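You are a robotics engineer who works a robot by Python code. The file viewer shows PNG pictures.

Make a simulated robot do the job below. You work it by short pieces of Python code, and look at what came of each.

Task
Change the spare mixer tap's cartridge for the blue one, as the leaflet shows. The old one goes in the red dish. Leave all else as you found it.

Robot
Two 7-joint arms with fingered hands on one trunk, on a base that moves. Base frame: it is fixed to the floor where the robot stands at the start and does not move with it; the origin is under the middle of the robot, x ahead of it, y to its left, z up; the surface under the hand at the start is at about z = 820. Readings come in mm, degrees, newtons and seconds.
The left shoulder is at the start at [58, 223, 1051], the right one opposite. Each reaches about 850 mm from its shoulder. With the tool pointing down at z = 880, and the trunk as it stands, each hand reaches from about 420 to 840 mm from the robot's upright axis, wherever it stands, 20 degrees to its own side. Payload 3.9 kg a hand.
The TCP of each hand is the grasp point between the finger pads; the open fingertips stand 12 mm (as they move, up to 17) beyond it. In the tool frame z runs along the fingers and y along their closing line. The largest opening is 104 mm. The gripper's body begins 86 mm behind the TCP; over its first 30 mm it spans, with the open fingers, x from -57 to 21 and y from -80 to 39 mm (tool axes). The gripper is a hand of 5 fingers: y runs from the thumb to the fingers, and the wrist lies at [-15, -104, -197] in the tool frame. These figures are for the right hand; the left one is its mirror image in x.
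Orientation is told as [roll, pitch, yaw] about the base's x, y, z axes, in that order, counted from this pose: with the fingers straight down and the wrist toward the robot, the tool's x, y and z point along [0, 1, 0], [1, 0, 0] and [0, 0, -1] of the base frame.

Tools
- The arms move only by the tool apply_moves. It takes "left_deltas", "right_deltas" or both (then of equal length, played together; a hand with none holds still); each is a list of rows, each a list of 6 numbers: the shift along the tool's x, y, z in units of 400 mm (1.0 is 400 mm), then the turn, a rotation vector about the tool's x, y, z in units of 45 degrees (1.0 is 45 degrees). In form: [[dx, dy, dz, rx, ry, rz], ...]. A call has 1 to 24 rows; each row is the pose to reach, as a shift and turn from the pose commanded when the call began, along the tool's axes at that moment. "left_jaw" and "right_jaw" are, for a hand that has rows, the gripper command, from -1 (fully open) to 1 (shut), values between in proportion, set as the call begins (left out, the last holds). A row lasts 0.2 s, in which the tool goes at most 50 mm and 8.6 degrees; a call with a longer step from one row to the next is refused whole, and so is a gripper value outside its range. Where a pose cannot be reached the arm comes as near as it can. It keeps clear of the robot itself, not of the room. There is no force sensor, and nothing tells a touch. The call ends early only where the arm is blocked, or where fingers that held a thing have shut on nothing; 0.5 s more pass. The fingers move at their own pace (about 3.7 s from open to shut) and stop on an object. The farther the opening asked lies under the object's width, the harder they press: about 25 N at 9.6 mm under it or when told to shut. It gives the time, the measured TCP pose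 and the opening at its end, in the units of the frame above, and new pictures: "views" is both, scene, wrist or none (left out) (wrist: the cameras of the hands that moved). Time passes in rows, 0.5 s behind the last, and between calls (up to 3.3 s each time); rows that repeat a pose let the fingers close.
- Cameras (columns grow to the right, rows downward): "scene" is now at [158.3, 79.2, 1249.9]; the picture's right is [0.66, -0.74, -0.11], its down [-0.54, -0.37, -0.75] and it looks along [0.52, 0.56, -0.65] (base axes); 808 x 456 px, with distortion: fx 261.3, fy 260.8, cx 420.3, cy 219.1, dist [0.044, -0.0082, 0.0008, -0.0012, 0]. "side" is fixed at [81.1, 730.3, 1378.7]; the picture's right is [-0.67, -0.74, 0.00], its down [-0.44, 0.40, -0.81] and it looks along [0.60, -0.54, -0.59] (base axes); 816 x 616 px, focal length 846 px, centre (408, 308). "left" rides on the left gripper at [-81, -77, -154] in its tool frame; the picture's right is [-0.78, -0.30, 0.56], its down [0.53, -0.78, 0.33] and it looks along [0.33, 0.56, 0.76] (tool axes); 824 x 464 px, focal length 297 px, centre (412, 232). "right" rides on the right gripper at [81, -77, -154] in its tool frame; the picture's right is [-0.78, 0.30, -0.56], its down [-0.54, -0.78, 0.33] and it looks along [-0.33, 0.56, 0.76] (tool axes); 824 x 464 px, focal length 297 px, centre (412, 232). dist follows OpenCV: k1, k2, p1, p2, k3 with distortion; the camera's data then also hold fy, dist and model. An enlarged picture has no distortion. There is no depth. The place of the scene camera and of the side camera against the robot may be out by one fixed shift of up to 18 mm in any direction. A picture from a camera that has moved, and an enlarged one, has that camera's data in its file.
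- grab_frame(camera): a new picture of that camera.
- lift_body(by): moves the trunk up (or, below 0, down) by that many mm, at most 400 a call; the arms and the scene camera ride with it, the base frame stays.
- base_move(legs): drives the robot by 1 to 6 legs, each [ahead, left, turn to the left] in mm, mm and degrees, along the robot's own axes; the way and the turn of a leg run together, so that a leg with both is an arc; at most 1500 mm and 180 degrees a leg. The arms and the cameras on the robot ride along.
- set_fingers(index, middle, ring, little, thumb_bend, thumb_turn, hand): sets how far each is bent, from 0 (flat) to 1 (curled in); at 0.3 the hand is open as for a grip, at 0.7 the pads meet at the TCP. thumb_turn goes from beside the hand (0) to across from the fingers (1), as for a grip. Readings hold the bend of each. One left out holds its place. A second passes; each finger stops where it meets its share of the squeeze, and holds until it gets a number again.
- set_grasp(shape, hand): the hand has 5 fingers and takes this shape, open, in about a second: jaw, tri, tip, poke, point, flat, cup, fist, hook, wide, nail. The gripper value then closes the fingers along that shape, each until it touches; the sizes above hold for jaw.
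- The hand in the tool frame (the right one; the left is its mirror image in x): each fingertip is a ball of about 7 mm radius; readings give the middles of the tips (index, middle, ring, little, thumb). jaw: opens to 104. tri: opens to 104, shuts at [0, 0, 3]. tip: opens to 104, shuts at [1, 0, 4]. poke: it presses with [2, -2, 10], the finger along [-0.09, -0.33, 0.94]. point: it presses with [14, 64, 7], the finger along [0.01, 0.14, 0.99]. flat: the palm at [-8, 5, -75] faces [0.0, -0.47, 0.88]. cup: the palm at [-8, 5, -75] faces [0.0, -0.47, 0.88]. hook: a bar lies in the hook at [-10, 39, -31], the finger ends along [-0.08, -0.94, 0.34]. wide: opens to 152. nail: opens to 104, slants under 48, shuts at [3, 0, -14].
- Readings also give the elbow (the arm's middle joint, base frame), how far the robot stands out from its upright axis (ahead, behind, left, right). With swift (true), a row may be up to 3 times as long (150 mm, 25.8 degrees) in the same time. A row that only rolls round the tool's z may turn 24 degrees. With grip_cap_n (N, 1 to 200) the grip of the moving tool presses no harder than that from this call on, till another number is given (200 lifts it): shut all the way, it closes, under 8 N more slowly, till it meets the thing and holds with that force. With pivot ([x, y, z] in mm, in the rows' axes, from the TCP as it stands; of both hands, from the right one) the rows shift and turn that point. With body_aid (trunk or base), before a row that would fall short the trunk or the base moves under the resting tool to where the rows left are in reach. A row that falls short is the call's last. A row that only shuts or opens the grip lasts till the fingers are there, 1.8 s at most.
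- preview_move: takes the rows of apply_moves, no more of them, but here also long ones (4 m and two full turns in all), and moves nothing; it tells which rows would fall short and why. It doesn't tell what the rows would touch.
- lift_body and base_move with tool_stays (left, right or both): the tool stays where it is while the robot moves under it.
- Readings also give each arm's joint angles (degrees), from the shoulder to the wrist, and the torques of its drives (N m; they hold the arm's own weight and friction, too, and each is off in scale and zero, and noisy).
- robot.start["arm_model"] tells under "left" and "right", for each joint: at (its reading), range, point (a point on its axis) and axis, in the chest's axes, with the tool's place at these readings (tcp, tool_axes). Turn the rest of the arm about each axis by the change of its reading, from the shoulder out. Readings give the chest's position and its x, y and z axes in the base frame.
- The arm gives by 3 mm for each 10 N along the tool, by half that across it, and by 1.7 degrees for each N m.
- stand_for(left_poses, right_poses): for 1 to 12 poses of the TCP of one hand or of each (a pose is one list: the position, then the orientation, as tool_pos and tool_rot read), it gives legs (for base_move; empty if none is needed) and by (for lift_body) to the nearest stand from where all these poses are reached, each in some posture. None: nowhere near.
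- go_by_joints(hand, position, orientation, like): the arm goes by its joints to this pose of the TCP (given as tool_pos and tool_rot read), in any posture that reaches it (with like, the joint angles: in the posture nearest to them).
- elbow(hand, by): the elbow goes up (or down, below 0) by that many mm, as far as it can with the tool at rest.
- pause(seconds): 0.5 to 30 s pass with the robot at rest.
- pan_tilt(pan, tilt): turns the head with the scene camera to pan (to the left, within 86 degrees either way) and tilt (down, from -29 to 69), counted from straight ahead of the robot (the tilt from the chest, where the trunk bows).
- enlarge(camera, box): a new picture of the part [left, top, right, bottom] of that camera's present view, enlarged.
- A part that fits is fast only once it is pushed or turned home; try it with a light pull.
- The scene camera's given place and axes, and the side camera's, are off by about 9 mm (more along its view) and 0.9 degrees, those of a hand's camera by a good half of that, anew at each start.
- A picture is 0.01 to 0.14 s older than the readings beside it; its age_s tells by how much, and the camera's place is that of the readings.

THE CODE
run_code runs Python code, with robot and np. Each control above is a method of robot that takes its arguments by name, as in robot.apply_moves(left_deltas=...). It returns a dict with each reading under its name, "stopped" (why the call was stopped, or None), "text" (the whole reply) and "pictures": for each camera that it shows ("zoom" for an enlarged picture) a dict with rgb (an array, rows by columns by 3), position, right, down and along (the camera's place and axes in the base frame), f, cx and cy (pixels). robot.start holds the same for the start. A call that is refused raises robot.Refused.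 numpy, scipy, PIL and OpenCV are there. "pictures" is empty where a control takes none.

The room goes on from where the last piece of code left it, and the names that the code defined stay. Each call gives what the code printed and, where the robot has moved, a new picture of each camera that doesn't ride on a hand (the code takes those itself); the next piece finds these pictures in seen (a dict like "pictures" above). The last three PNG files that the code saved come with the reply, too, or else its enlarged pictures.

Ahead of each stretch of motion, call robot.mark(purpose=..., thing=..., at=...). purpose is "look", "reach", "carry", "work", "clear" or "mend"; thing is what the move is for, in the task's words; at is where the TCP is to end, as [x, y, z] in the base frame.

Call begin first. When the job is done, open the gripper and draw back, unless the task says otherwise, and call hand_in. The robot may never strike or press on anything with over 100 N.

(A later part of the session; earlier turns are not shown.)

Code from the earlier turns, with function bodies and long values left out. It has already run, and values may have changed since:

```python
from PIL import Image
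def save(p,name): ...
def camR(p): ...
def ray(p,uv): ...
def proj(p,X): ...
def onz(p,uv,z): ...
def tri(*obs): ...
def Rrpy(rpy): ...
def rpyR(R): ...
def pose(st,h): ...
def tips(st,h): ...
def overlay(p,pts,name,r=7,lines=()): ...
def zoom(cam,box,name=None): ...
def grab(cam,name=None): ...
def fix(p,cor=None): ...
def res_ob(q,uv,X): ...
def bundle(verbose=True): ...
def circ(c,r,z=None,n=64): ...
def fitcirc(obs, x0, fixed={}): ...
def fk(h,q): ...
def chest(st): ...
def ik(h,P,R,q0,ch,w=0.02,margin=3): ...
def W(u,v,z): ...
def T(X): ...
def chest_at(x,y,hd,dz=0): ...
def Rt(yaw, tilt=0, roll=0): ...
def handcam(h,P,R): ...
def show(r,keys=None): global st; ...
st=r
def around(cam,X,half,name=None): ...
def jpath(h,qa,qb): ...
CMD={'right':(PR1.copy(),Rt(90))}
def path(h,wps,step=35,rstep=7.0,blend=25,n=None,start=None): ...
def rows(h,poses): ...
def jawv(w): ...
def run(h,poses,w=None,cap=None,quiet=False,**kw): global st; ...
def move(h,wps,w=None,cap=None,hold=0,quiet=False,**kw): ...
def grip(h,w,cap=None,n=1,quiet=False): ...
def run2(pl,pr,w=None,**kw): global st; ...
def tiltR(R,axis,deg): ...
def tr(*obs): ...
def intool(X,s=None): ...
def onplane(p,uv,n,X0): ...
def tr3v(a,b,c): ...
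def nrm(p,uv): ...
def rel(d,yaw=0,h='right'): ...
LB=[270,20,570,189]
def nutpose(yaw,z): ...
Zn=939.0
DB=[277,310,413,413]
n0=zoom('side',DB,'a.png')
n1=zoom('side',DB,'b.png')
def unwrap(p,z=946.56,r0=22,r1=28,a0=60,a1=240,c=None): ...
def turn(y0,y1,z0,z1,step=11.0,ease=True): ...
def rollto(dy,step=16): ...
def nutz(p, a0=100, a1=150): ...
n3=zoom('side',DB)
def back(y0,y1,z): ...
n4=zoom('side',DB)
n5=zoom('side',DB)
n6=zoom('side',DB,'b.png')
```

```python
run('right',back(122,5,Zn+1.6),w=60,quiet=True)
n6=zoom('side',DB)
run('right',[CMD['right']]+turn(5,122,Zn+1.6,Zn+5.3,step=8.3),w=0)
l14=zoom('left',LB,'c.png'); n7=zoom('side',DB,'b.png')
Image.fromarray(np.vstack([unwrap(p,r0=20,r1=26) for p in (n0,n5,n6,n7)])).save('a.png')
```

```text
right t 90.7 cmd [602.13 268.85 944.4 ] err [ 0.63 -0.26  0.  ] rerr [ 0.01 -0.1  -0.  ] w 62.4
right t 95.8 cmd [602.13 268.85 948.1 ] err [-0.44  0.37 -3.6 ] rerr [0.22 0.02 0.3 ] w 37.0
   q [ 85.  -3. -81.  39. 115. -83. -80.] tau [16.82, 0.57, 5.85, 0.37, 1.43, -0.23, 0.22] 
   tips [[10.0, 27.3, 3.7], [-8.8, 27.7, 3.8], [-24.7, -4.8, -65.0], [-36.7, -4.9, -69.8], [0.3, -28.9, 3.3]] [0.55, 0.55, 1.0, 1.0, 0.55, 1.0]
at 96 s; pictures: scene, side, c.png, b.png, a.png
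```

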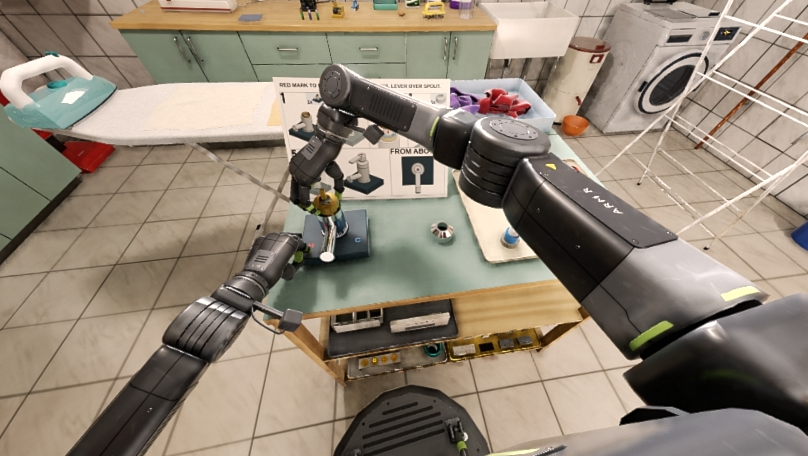

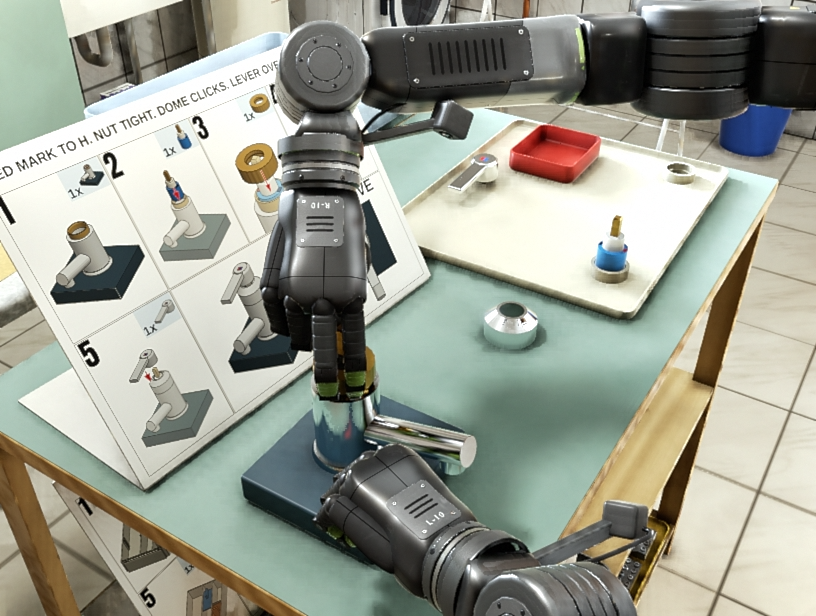

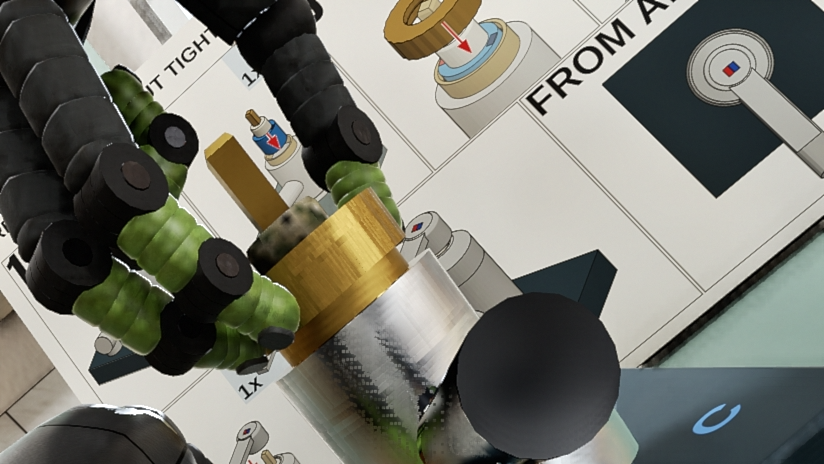

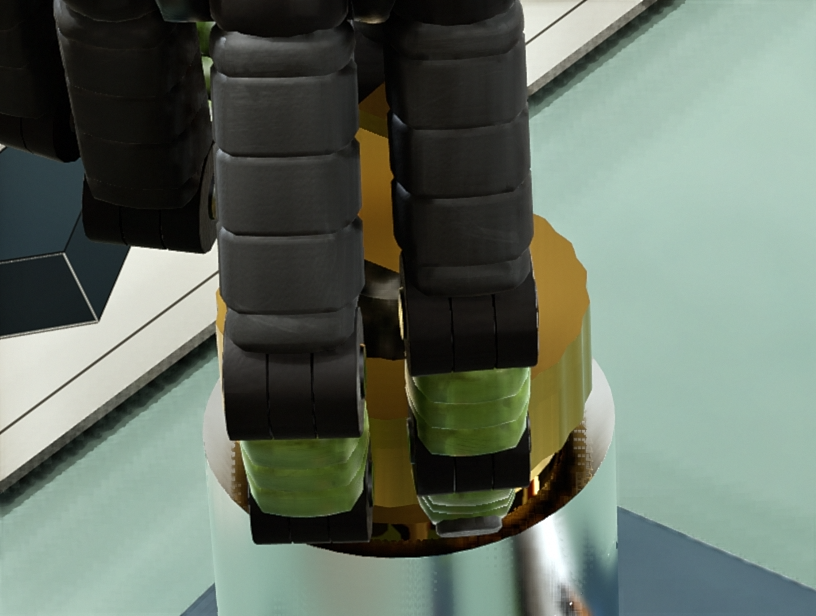

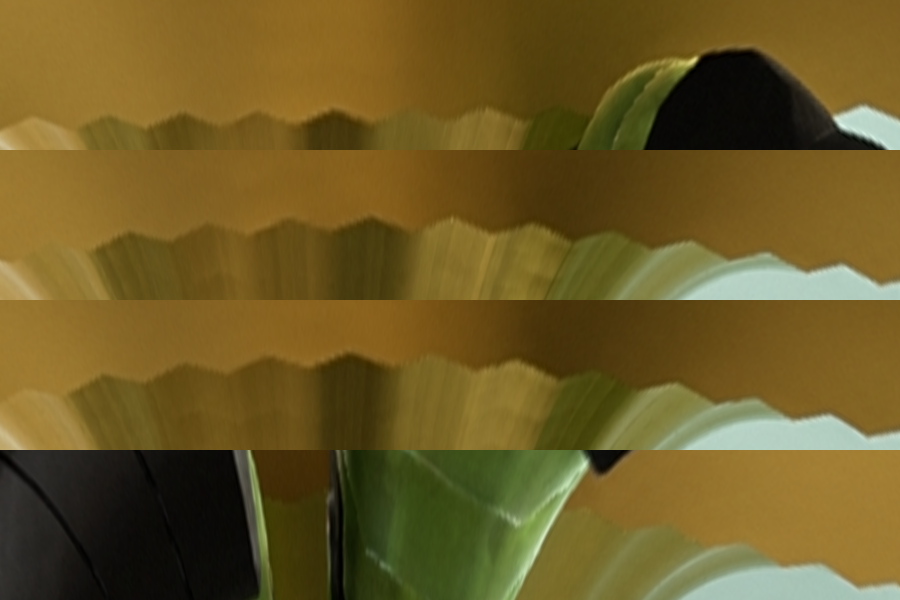

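```python
run('right',back(122,5,Zn+2.1),w=60,quiet=True)
n7=zoom('side',DB)
run('right',[CMD['right']]+turn(5,122,Zn+2.1,Zn+5.8,step=8.3),w=0)
l15=zoom('left',LB,'c.png'); n8=zoom('side',DB)
Image.fromarray(np.vstack([unwrap(p,r0=20,r1=26) for p in (n0,n6,n7,n8)])).save('a.png')
```

```text
right t 99.1 cmd [602.13 268.85 944.9 ] err [0.11 0.11 0.2 ] rerr [ 0.12 -0.19  0.  ] w 60.3
right t 103.7 cmd [602.13 268.85 948.6 ] err [-0.16  0.6  -3.1 ] rerr [-0.05  0.08  0.3 ] w 37.6
   q [ 86.  -3. -83.  38. 117. -83. -80.] tau [16.12, -0.72, 5.75, 0.67, 1.96, -0.34, 0.25] 
   tips [[9.1, 28.2, 3.9], [-9.1, 26.7, 3.5], [-25.0, -5.6, -65.6], [-37.1, -5.9, -69.9], [-0.9, -27.9, 3.3]] [0.54, 0.55, 1.0, 1.0, 0.55, 1.0]
at 104 s; pictures: scene, side, c.png, a.png
```

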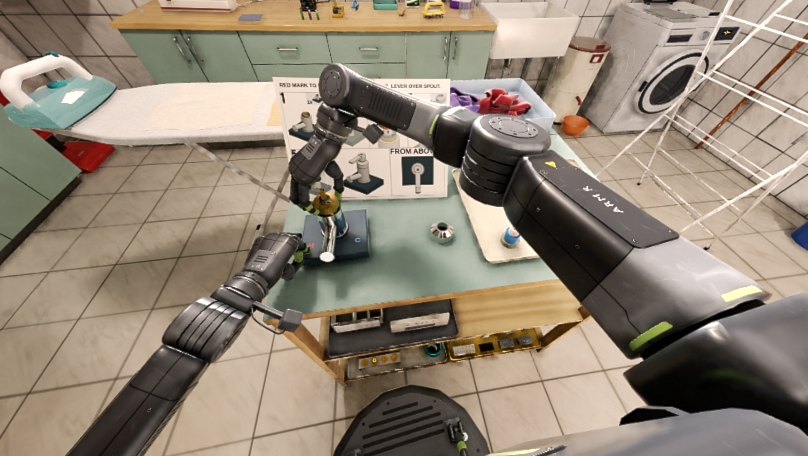

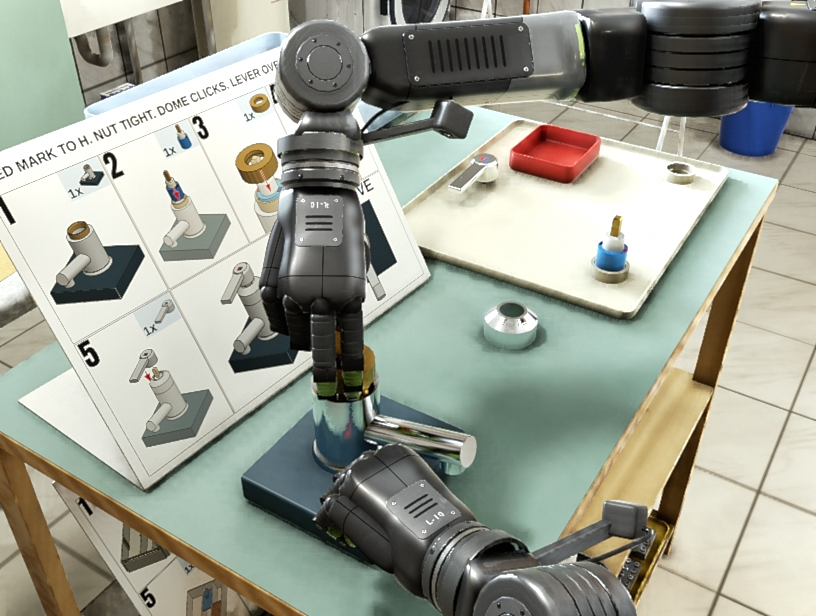

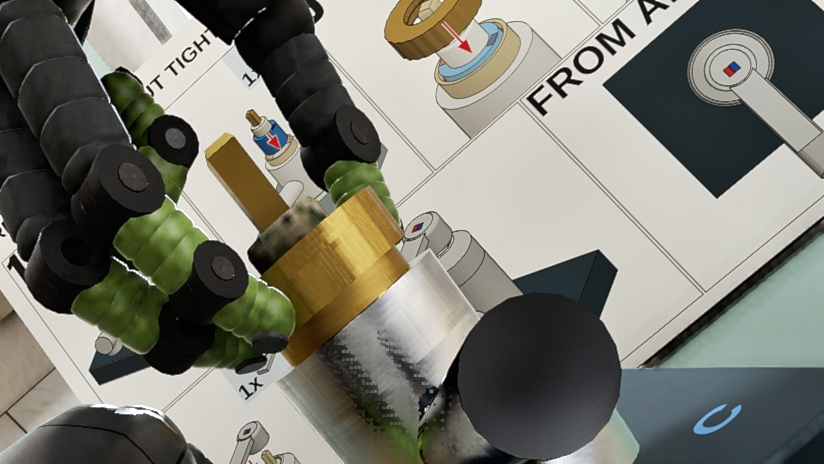

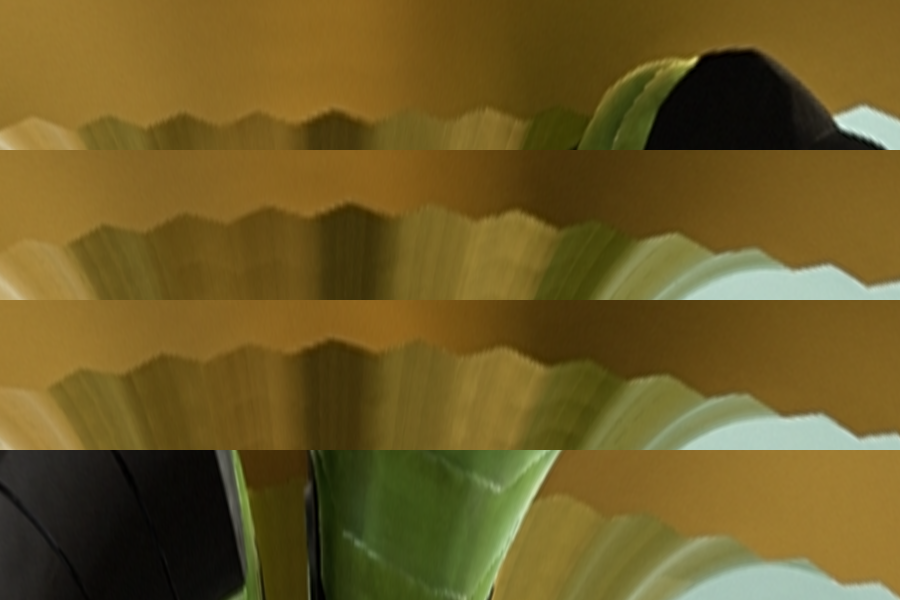

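```python
run('right',back(122,5,Zn+2.8),w=60,quiet=True)
n8=zoom('side',DB)
run('right',[CMD['right']]+turn(5,65,Zn+2.8,Zn+6.5,step=8.3),w=0)
l16=zoom('left',LB,'c.png'); n9=zoom('side',DB,'b.png')
Image.fromarray(np.vstack([unwrap(p,r0=16,r1=26) for p in (n0,n7,n8,n9)])).save('a.png')
```

```text
right t 106.9 cmd [602.13 268.85 945.6 ] err [-0.19  0.51  0.4 ] rerr [-0.19 -0.12 -0.3 ] w 59.9
right t 110.1 cmd [601.85 268.64 949.3 ] err [-0.23  1.75 -3.6 ] rerr [0.22 0.01 0.2 ] w 37.2
   q [  96.   13. -102.   80.   93.  -42.    5.] tau [15.57, 0.34, 9.51, -1.75, -0.05, 1.16, 0.19] 
   tips [[8.7, 27.1, 3.5], [-10.4, 26.9, 4.0], [-25.2, -4.7, -64.7], [-37.2, -5.7, -69.7], [-0.8, -29.7, 3.0]] [0.54, 0.55, 1.0, 1.0, 0.55, 1.0]
at 110 s; pictures: scene, side, c.png, b.png, a.png
```

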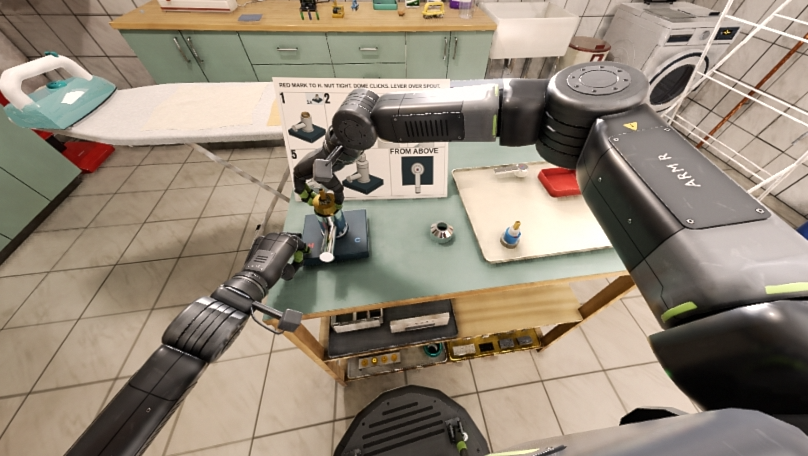

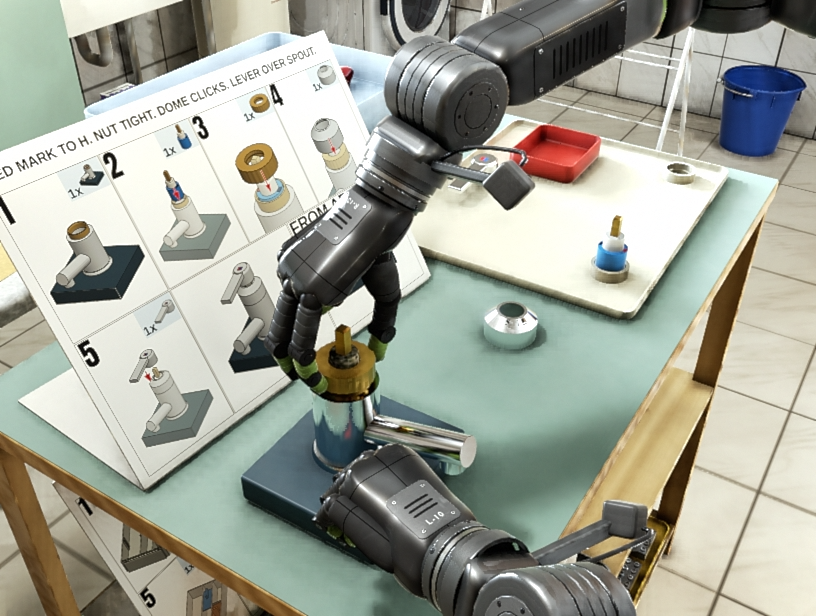

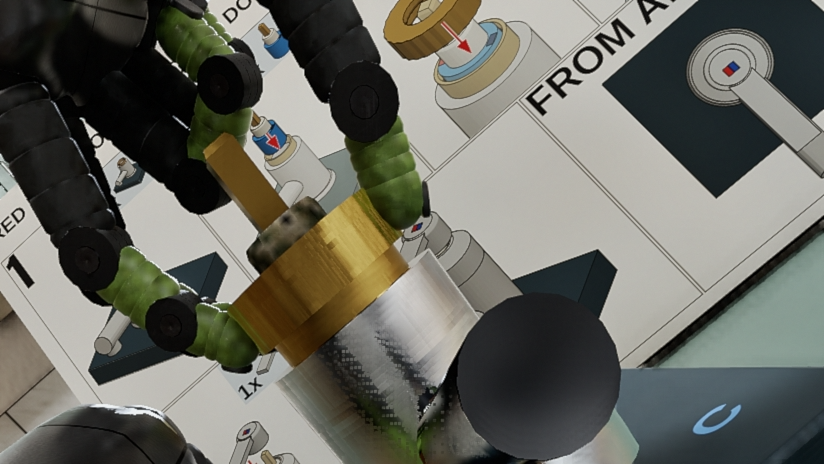

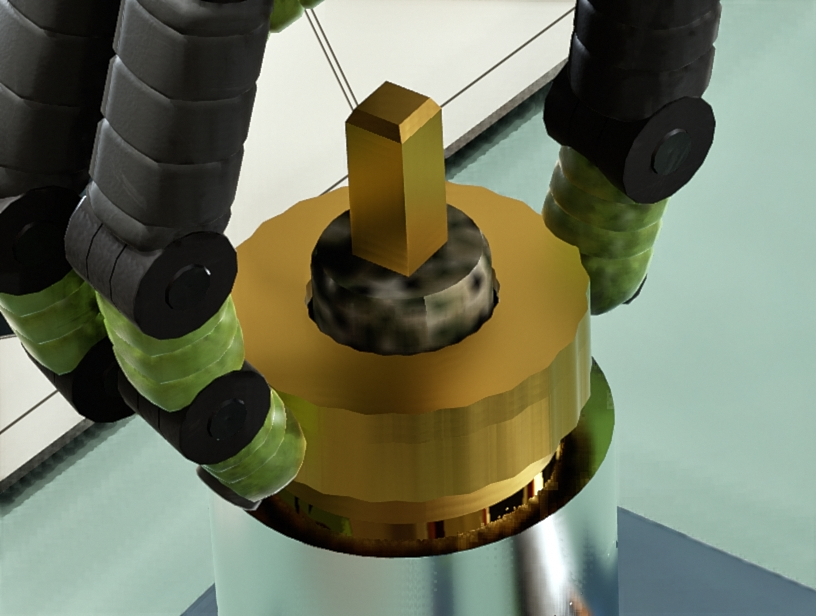

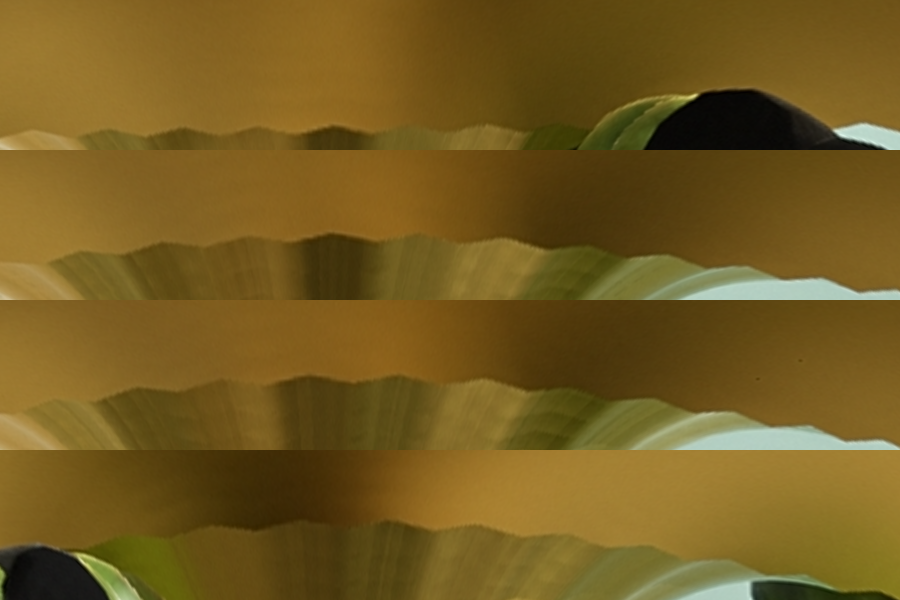

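```python
run('right',turn(65,122,Zn+6.5,Zn+6.6,step=8.3))
l16=zoom('left',LB,'c.png'); n9=zoom('side',DB)
Image.fromarray(np.vstack([unwrap(p,r0=16,r1=26) for p in (n0,n7,n8,n9)])).save('a.png')
print(robot.preview_move(right_deltas=rows('right',[nutpose(y,Zn+3) for y in range(110,-61,-10)]))['text'])
```

```text
right t 112.1 cmd [602.13 268.85 949.4 ] err [-0.73  1.5  -3.6 ] rerr [ 0.48  0.18 -0.  ] w 37.1
   q [ 86.  -2. -84.  39. 119. -82. -80.] tau [16.4, 0.11, 6.15, -0.54, 1.31, 0.31, 0.12] 
   tips [[8.7, 27.1, 3.5], [-10.4, 26.9, 4.0], [-25.0, -5.1, -65.1], [-37.2, -5.7, -69.7], [-0.4, -28.9, 2.8]] [0.54, 0.55, 1.0, 1.0, 0.55, 1.0]
right hand would fall short: row 18 (row 18: the arm is stretched; short by 2.0 mm and 163.0 degrees; another posture of the arm reaches the last pose; with body_aid the robot looks for a place from which the rows are in reach)
right fingertips at the last pose, as now bent (base frame): [[525.0, 417.0, 942.0], [512.0, 404.0, 942.0], [479.0, 414.0, 1011.0], [470.0, 407.0, 1016.0], [478.0, 449.0, 943.0]]
at 112 s; pictures: scene, side, c.png, a.png
```

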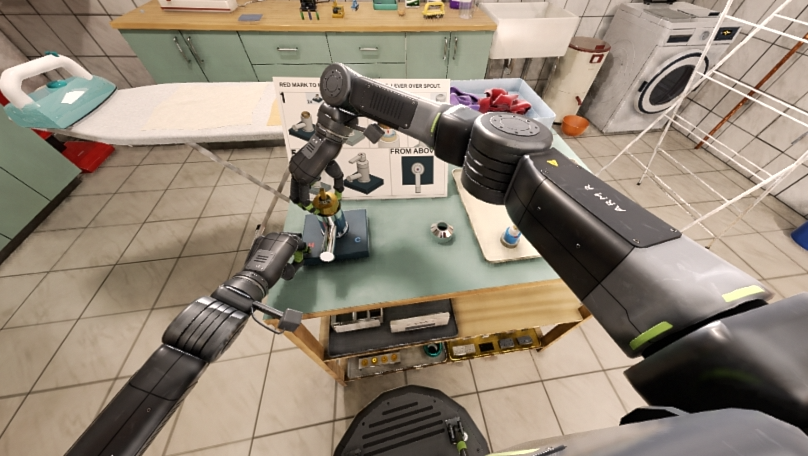

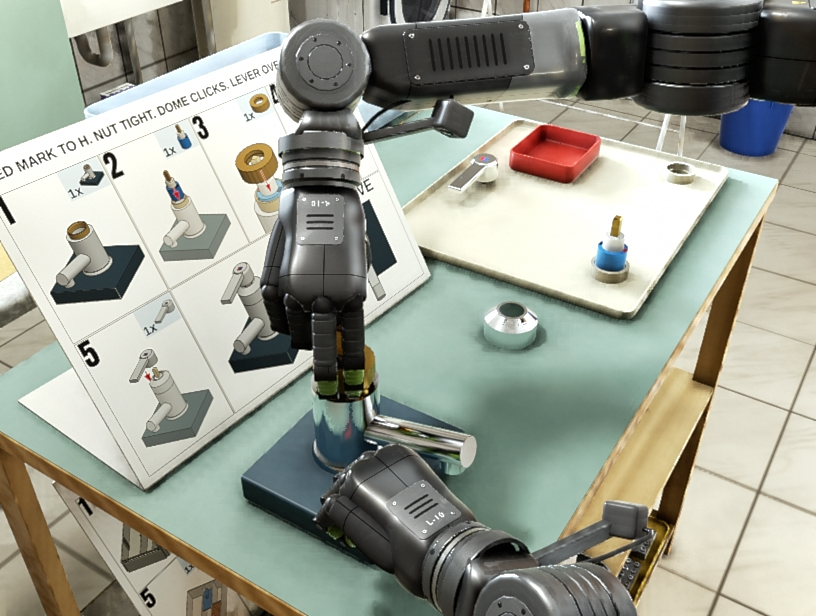

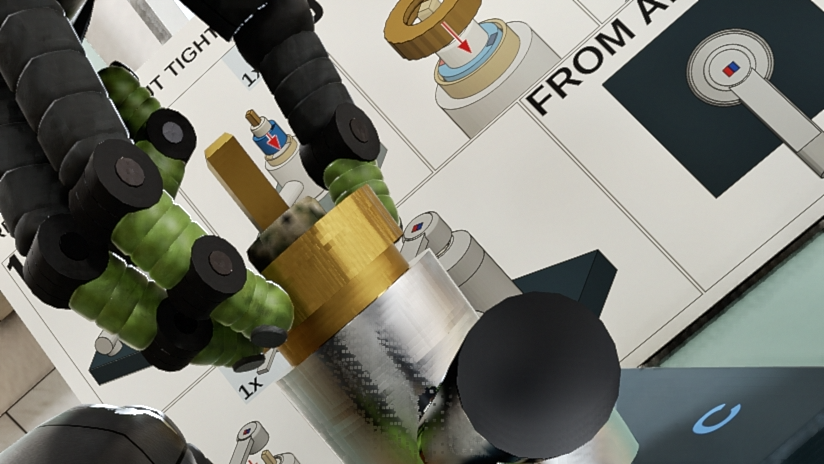

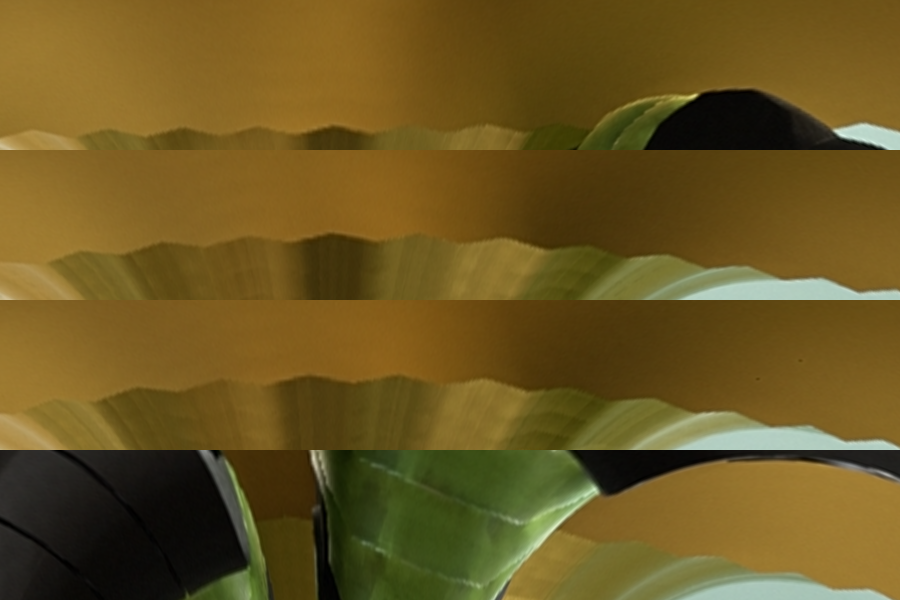

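```python
run('right',back(122,-25,Zn+3.3),w=60)
n9=zoom('side',DB); grab('side','b.png')
run('right',[CMD['right']]+turn(-25,122,Zn+3.3,Zn+6.8,step=8.3),w=0)
l17=zoom('left',LB,'c.png'); n10=zoom('side',DB)
Image.fromarray(np.vstack([unwrap(p,r0=16,r1=26) for p in (n0,n8,n9,n10)])).save('a.png')
```

```text
right t 115.8 cmd [602.13 268.85 946.1 ] err [-0.31  1.48 -0.8 ] rerr [ 0.14 -0.18 -0.2 ] w 59.7
   q [  96.   -6. -102.   74.   62.  -91.  110.] tau [12.29, 0.41, 4.94, -1.1, -1.0, -0.16, 0.15] 
   tips [[8.9, 37.3, 4.2], [-8.9, 38.6, 4.3], [-24.7, -6.7, -54.9], [-36.4, -8.9, -62.2], [0.5, -38.1, 3.4]] [0.47, 0.47, 0.95, 0.97, 0.48, 1.0]
right t 121.0 cmd [602.13 268.85 949.6 ] err [-0.04  0.67 -1.7 ] rerr [ 0.2   0.24 -0.1 ] w 37.4
   q [ 85.  -3. -80.  39. 115. -83. -80.] tau [16.37, -1.73, 6.15, 0.74, 1.95, 0.04, 0.24] 
   tips [[9.2, 26.7, 3.9], [-8.6, 27.5, 3.7], [-24.8, -5.2, -65.6], [-36.9, -4.6, -71.2], [0.8, -28.3, 3.0]] [0.54, 0.55, 1.0, 1.0, 0.55, 1.0]
at 121 s; pictures: scene, side, b.png, c.png, a.png
```

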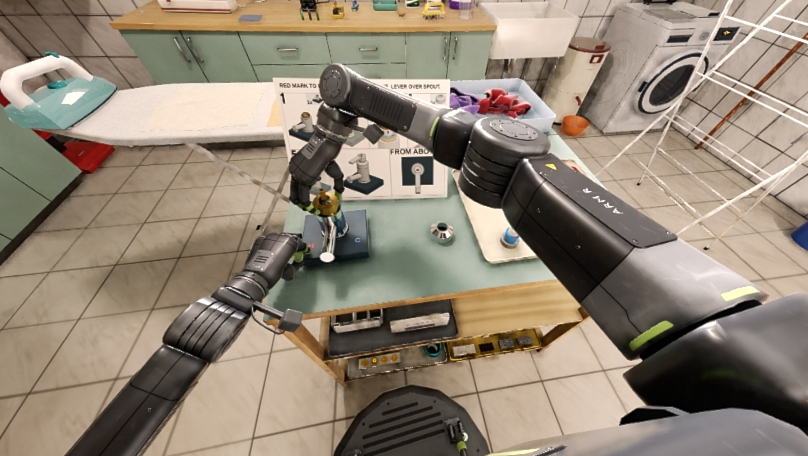

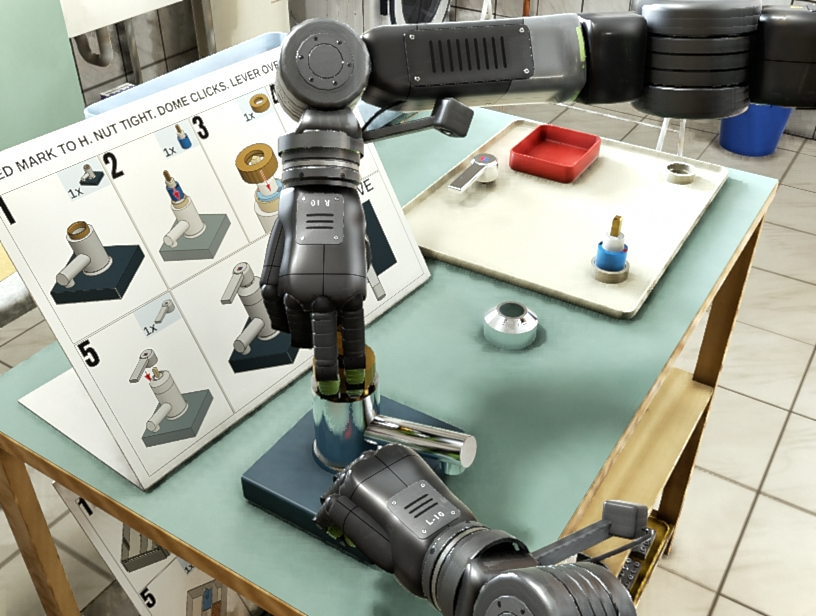

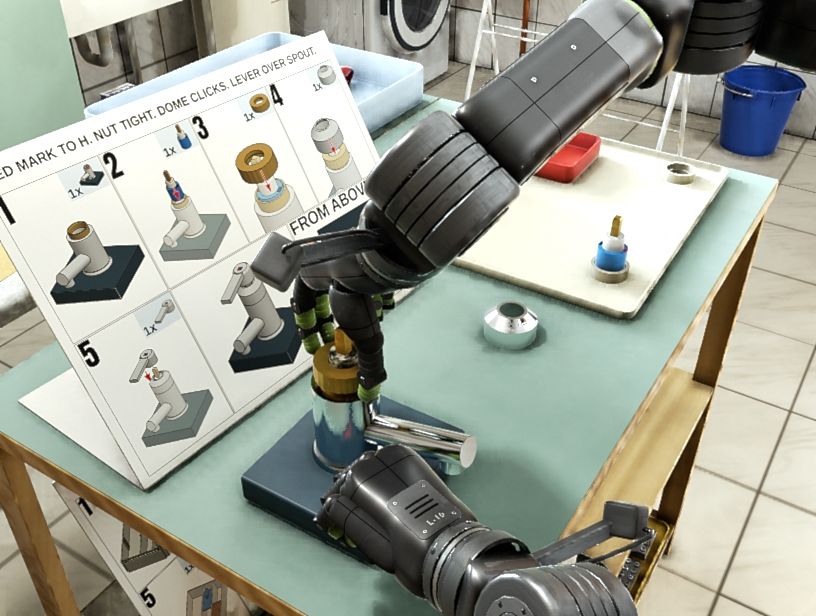

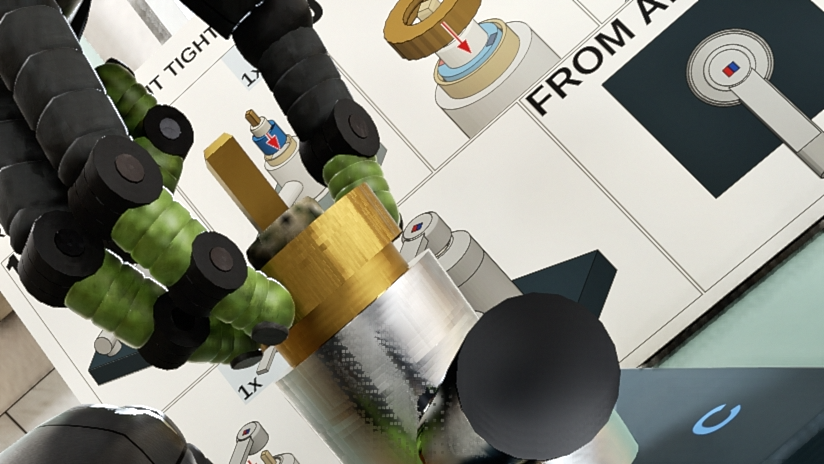

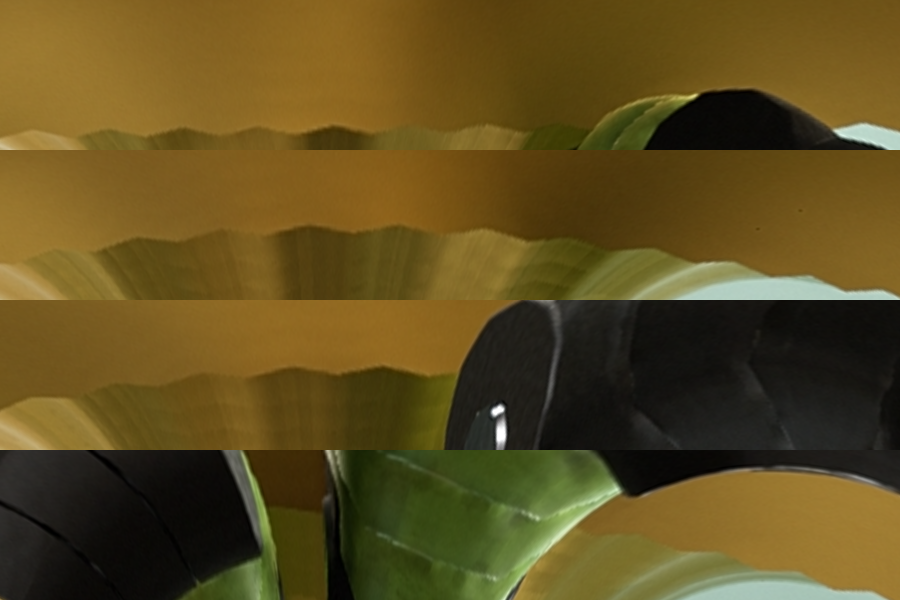

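```python
LN=[335,70,455,160]
la=zoom('left',LN,'a.png')
run('right',[rel((0,0,d)) for d in (1.3,2.6,4)])
lb=zoom('left',LN,'b.png')
```

```text
right t 121.9 cmd [602.13 268.85 953.6 ] err [-0.69 -0.49 -6.2 ] rerr [ 0.06  0.28 -0.2 ] w 36.9
   q [ 85.  -3. -80.  39. 115. -83. -79.] tau [19.52, -0.64, 8.11, 1.26, 2.78, 0.37, 0.26] 
   tips [[9.2, 26.7, 3.9], [-8.6, 27.5, 3.7], [-24.8, -5.2, -65.6], [-36.9, -4.6, -71.2], [0.8, -28.3, 3.0]] [0.54, 0.54, 1.0, 1.0, 0.55, 1.0]
at 122 s; pictures: scene, side, a.png, b.png
```

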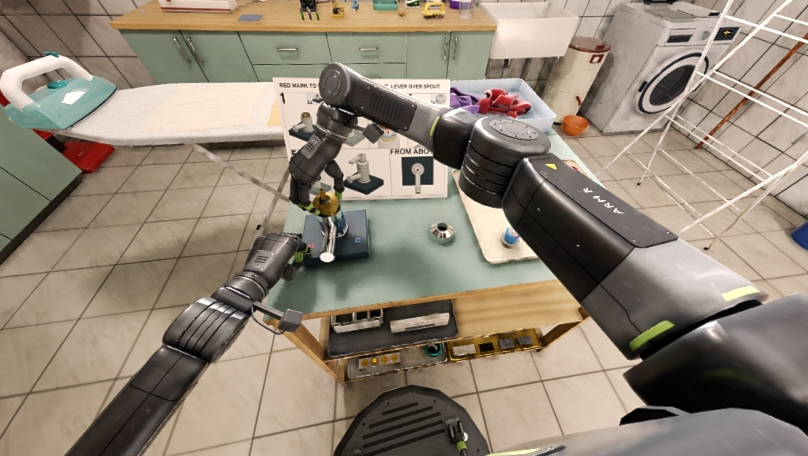

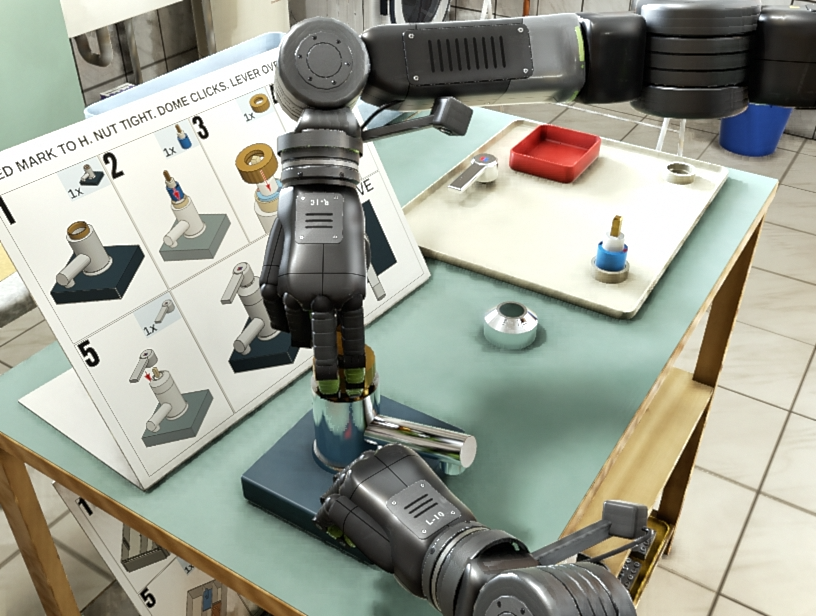

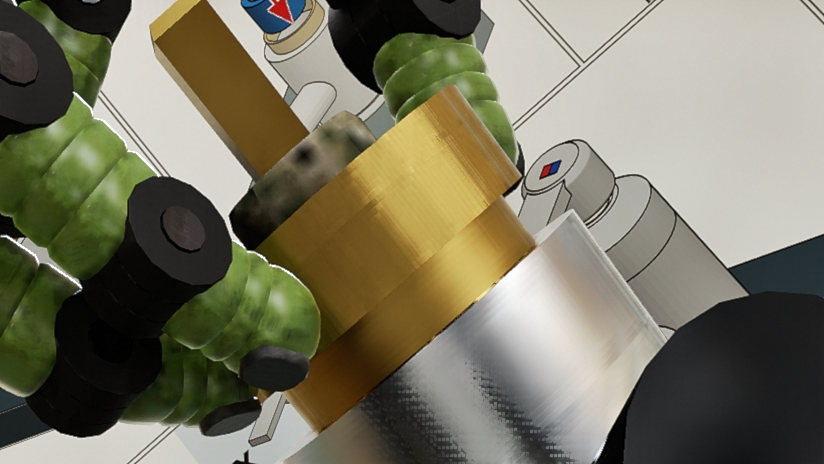

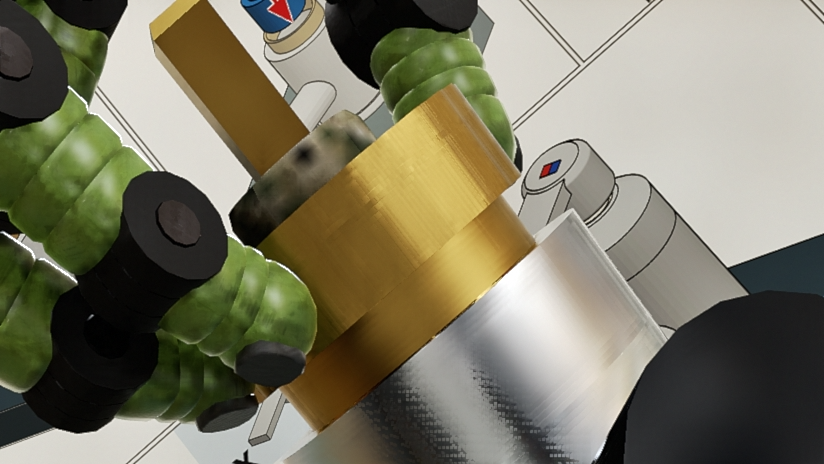

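```python
run('right',[rel((0,0,-3)),rel((0,0,-6))],quiet=True)
lc=zoom('left',LN,'a.png')
run('right',back(122,-10,Zn+4.0),w=60,quiet=True)
n10=zoom('side',DB); ld=zoom('left',LN,'b.png')
Image.fromarray(np.vstack([unwrap(p,z=946.56+1.5*a/360,r0=22,r1=28) for p,a in ((n0,0),(n8,702),(n9,819),(n10,966))])).save('c.png')
```

```text
right t 122.8 cmd [602.13 268.85 947.6 ] err [-0.67  0.65 -0.4 ] rerr [ 0.2   0.24 -0.2 ] w 36.9
right t 126.4 cmd [602.13 268.85 946.8 ] err [-0.22  0.41  0.5 ] rerr [-0.1   0.02 -0.  ] w 61.5
at 126 s; pictures: scene, side, a.png, b.png, c.png
```

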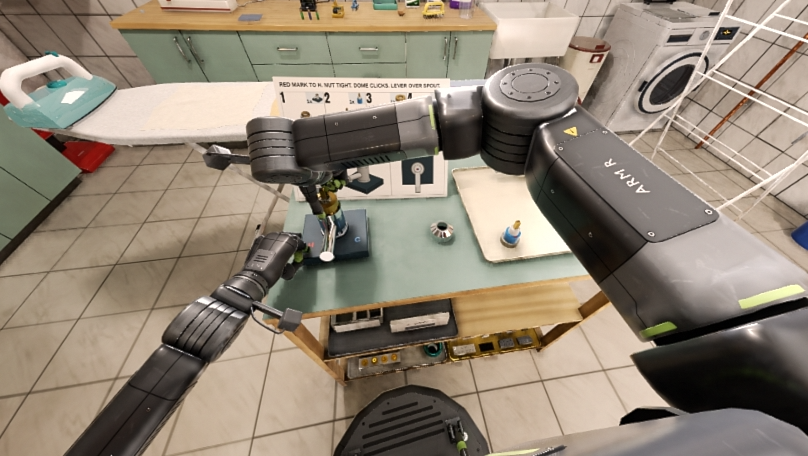

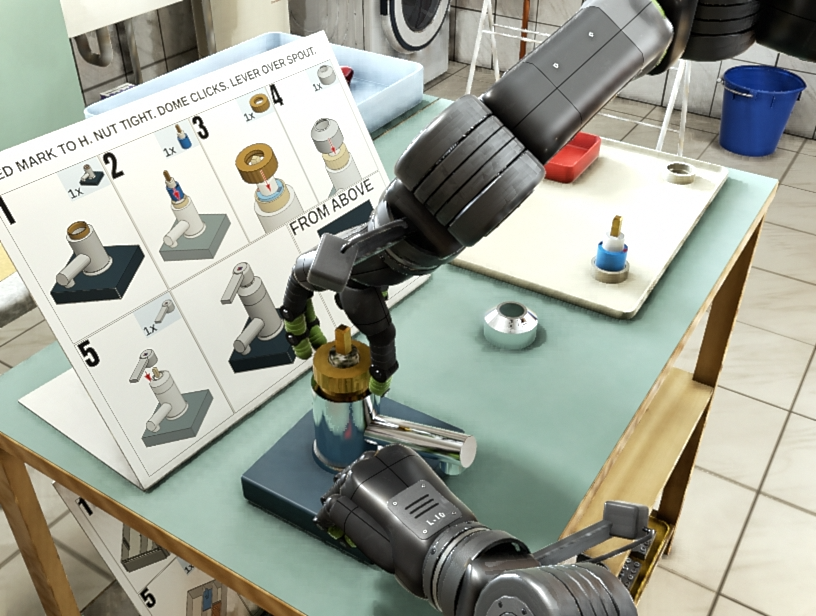

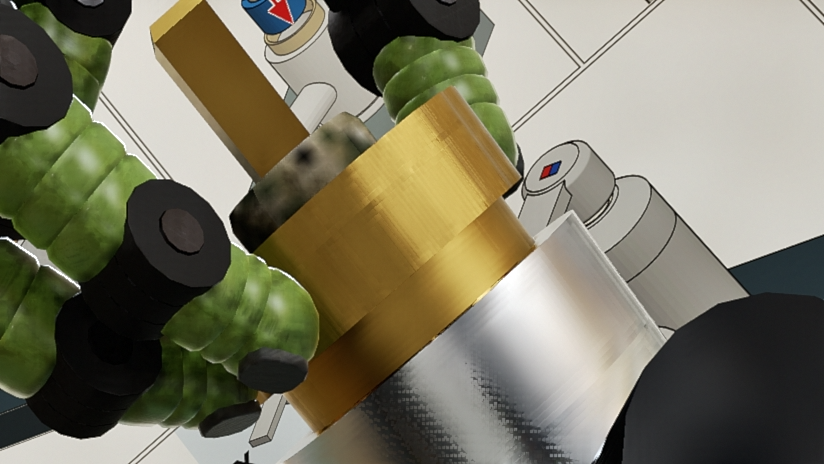

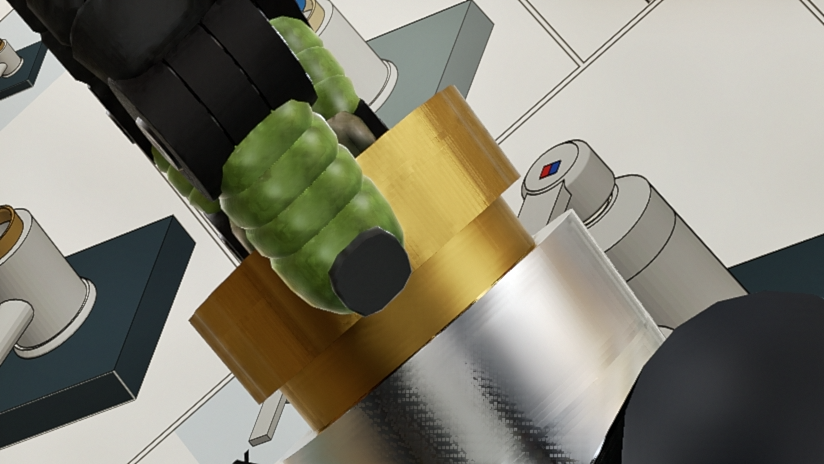

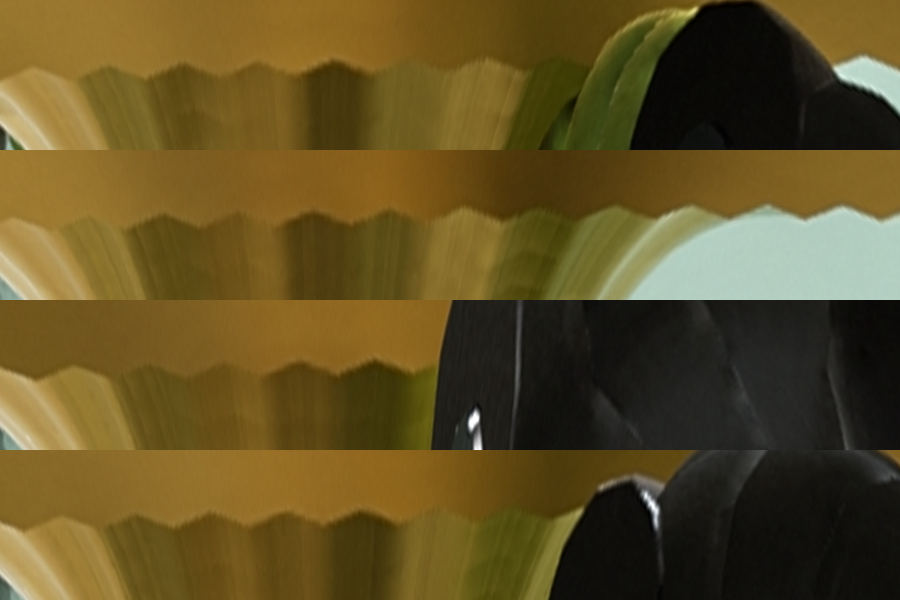

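```python
run('right',[CMD['right']]+turn(-10,122,Zn+4.0,Zn+8.0,step=8.3),w=0)
le=zoom('left',LN,'a.png'); n11=zoom('side',DB,'b.png')
```

```text
right t 131.5 cmd [602.13 268.85 950.8 ] err [ 0.85 -1.26 -1.3 ] rerr [ 0.2   0.24 -0.2 ] w 37.5
   q [ 86.  -3. -81.  39. 115. -83. -80.] tau [14.29, -0.76, 3.99, 0.79, 0.92, 0.04, 0.24] 
   tips [[9.1, 26.6, 3.8], [-8.6, 27.1, 4.2], [-24.9, -4.5, -66.0], [-36.7, -5.9, -69.4], [0.6, -30.1, 2.6]] [0.55, 0.55, 1.0, 1.0, 0.55, 1.0]
at 132 s; pictures: scene, side, a.png, b.png
```

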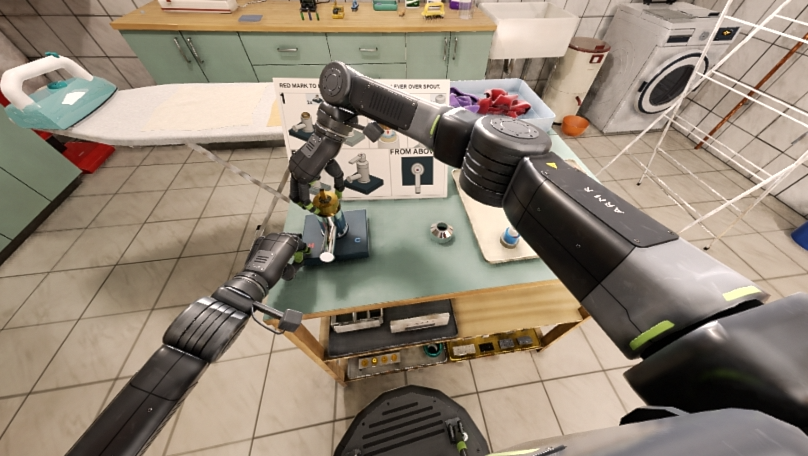

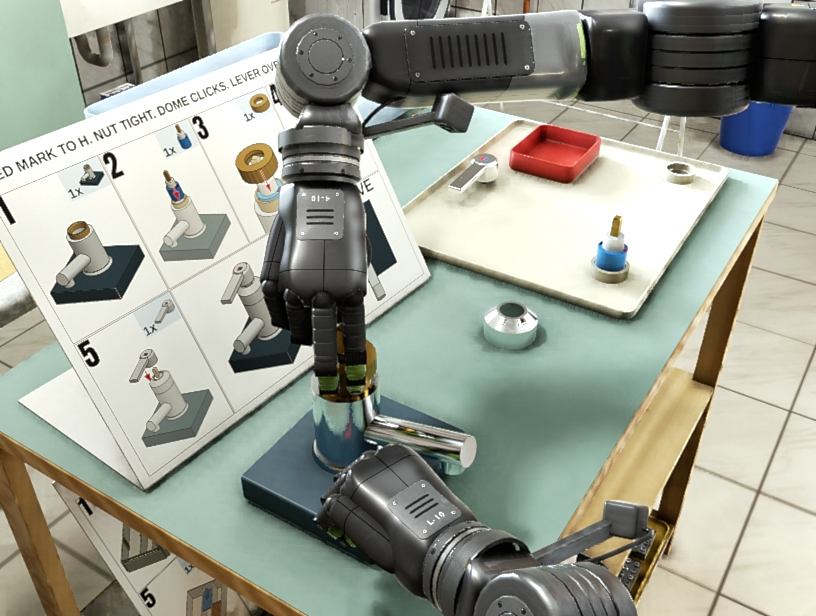

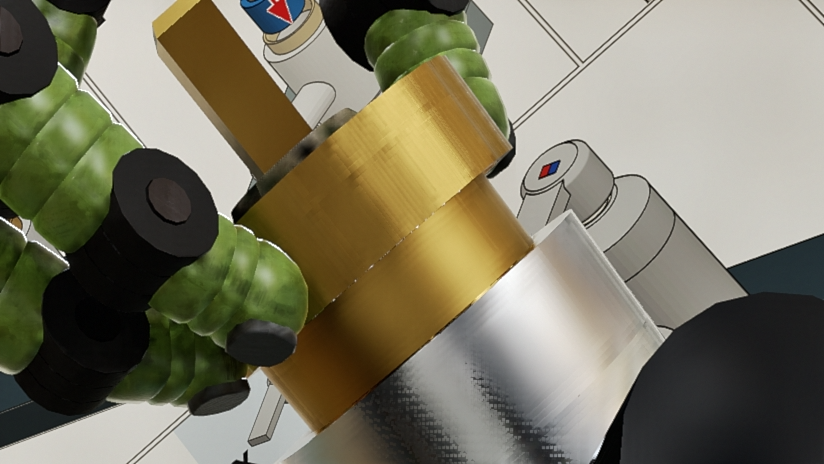

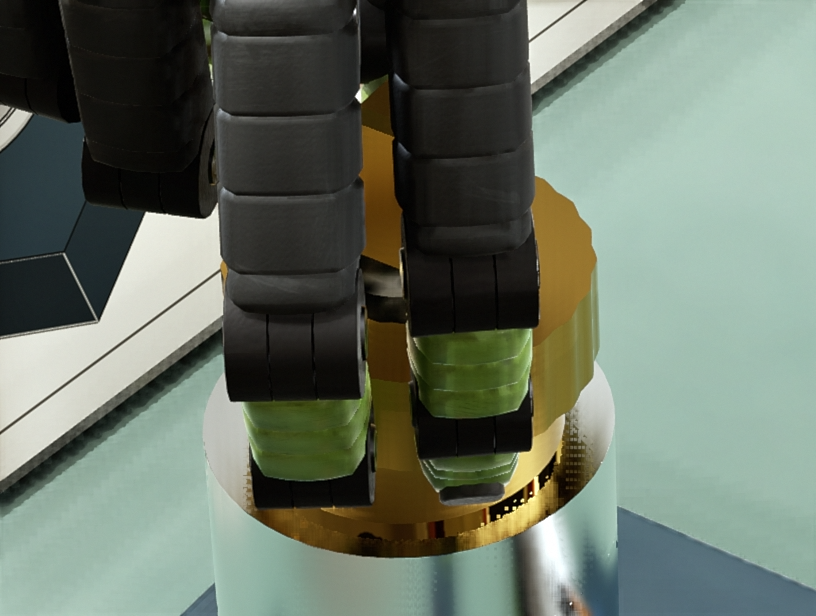

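```python
Pnut=W(565,112,0)
robot.mark(purpose='carry',thing='nut',at=(Pnut+W(0,0,832)).tolist())
run('right',[rel((0,.3,d),-d*.3) for d in (2,5,9,14,20)])
lf=zoom('left',LB,'a.png'); rn0=zoom('right',[310,190,510,340],'b.png'); n12=zoom('side',DB,'c.png')
```

```text
right t 133.0 cmd [602.13 269.15 970.8 ] err [ 0.87 -0.11 -0.8 ] rerr [-0.13  0.05  0.2 ] w 37.4
   q [ 87.   0. -80.  45. 114. -80. -71.] tau [14.06, -0.72, 5.07, 0.73, 1.12, 0.09, 0.23] 
   tips [[8.0, 26.7, 3.5], [-8.6, 27.1, 4.2], [-24.9, -4.5, -66.0], [-36.7, -5.9, -69.4], [0.1, -29.3, 3.5]] [0.55, 0.55, 1.0, 1.0, 0.55, 1.0]
at 133 s; pictures: scene, side, a.png, b.png, c.png
```

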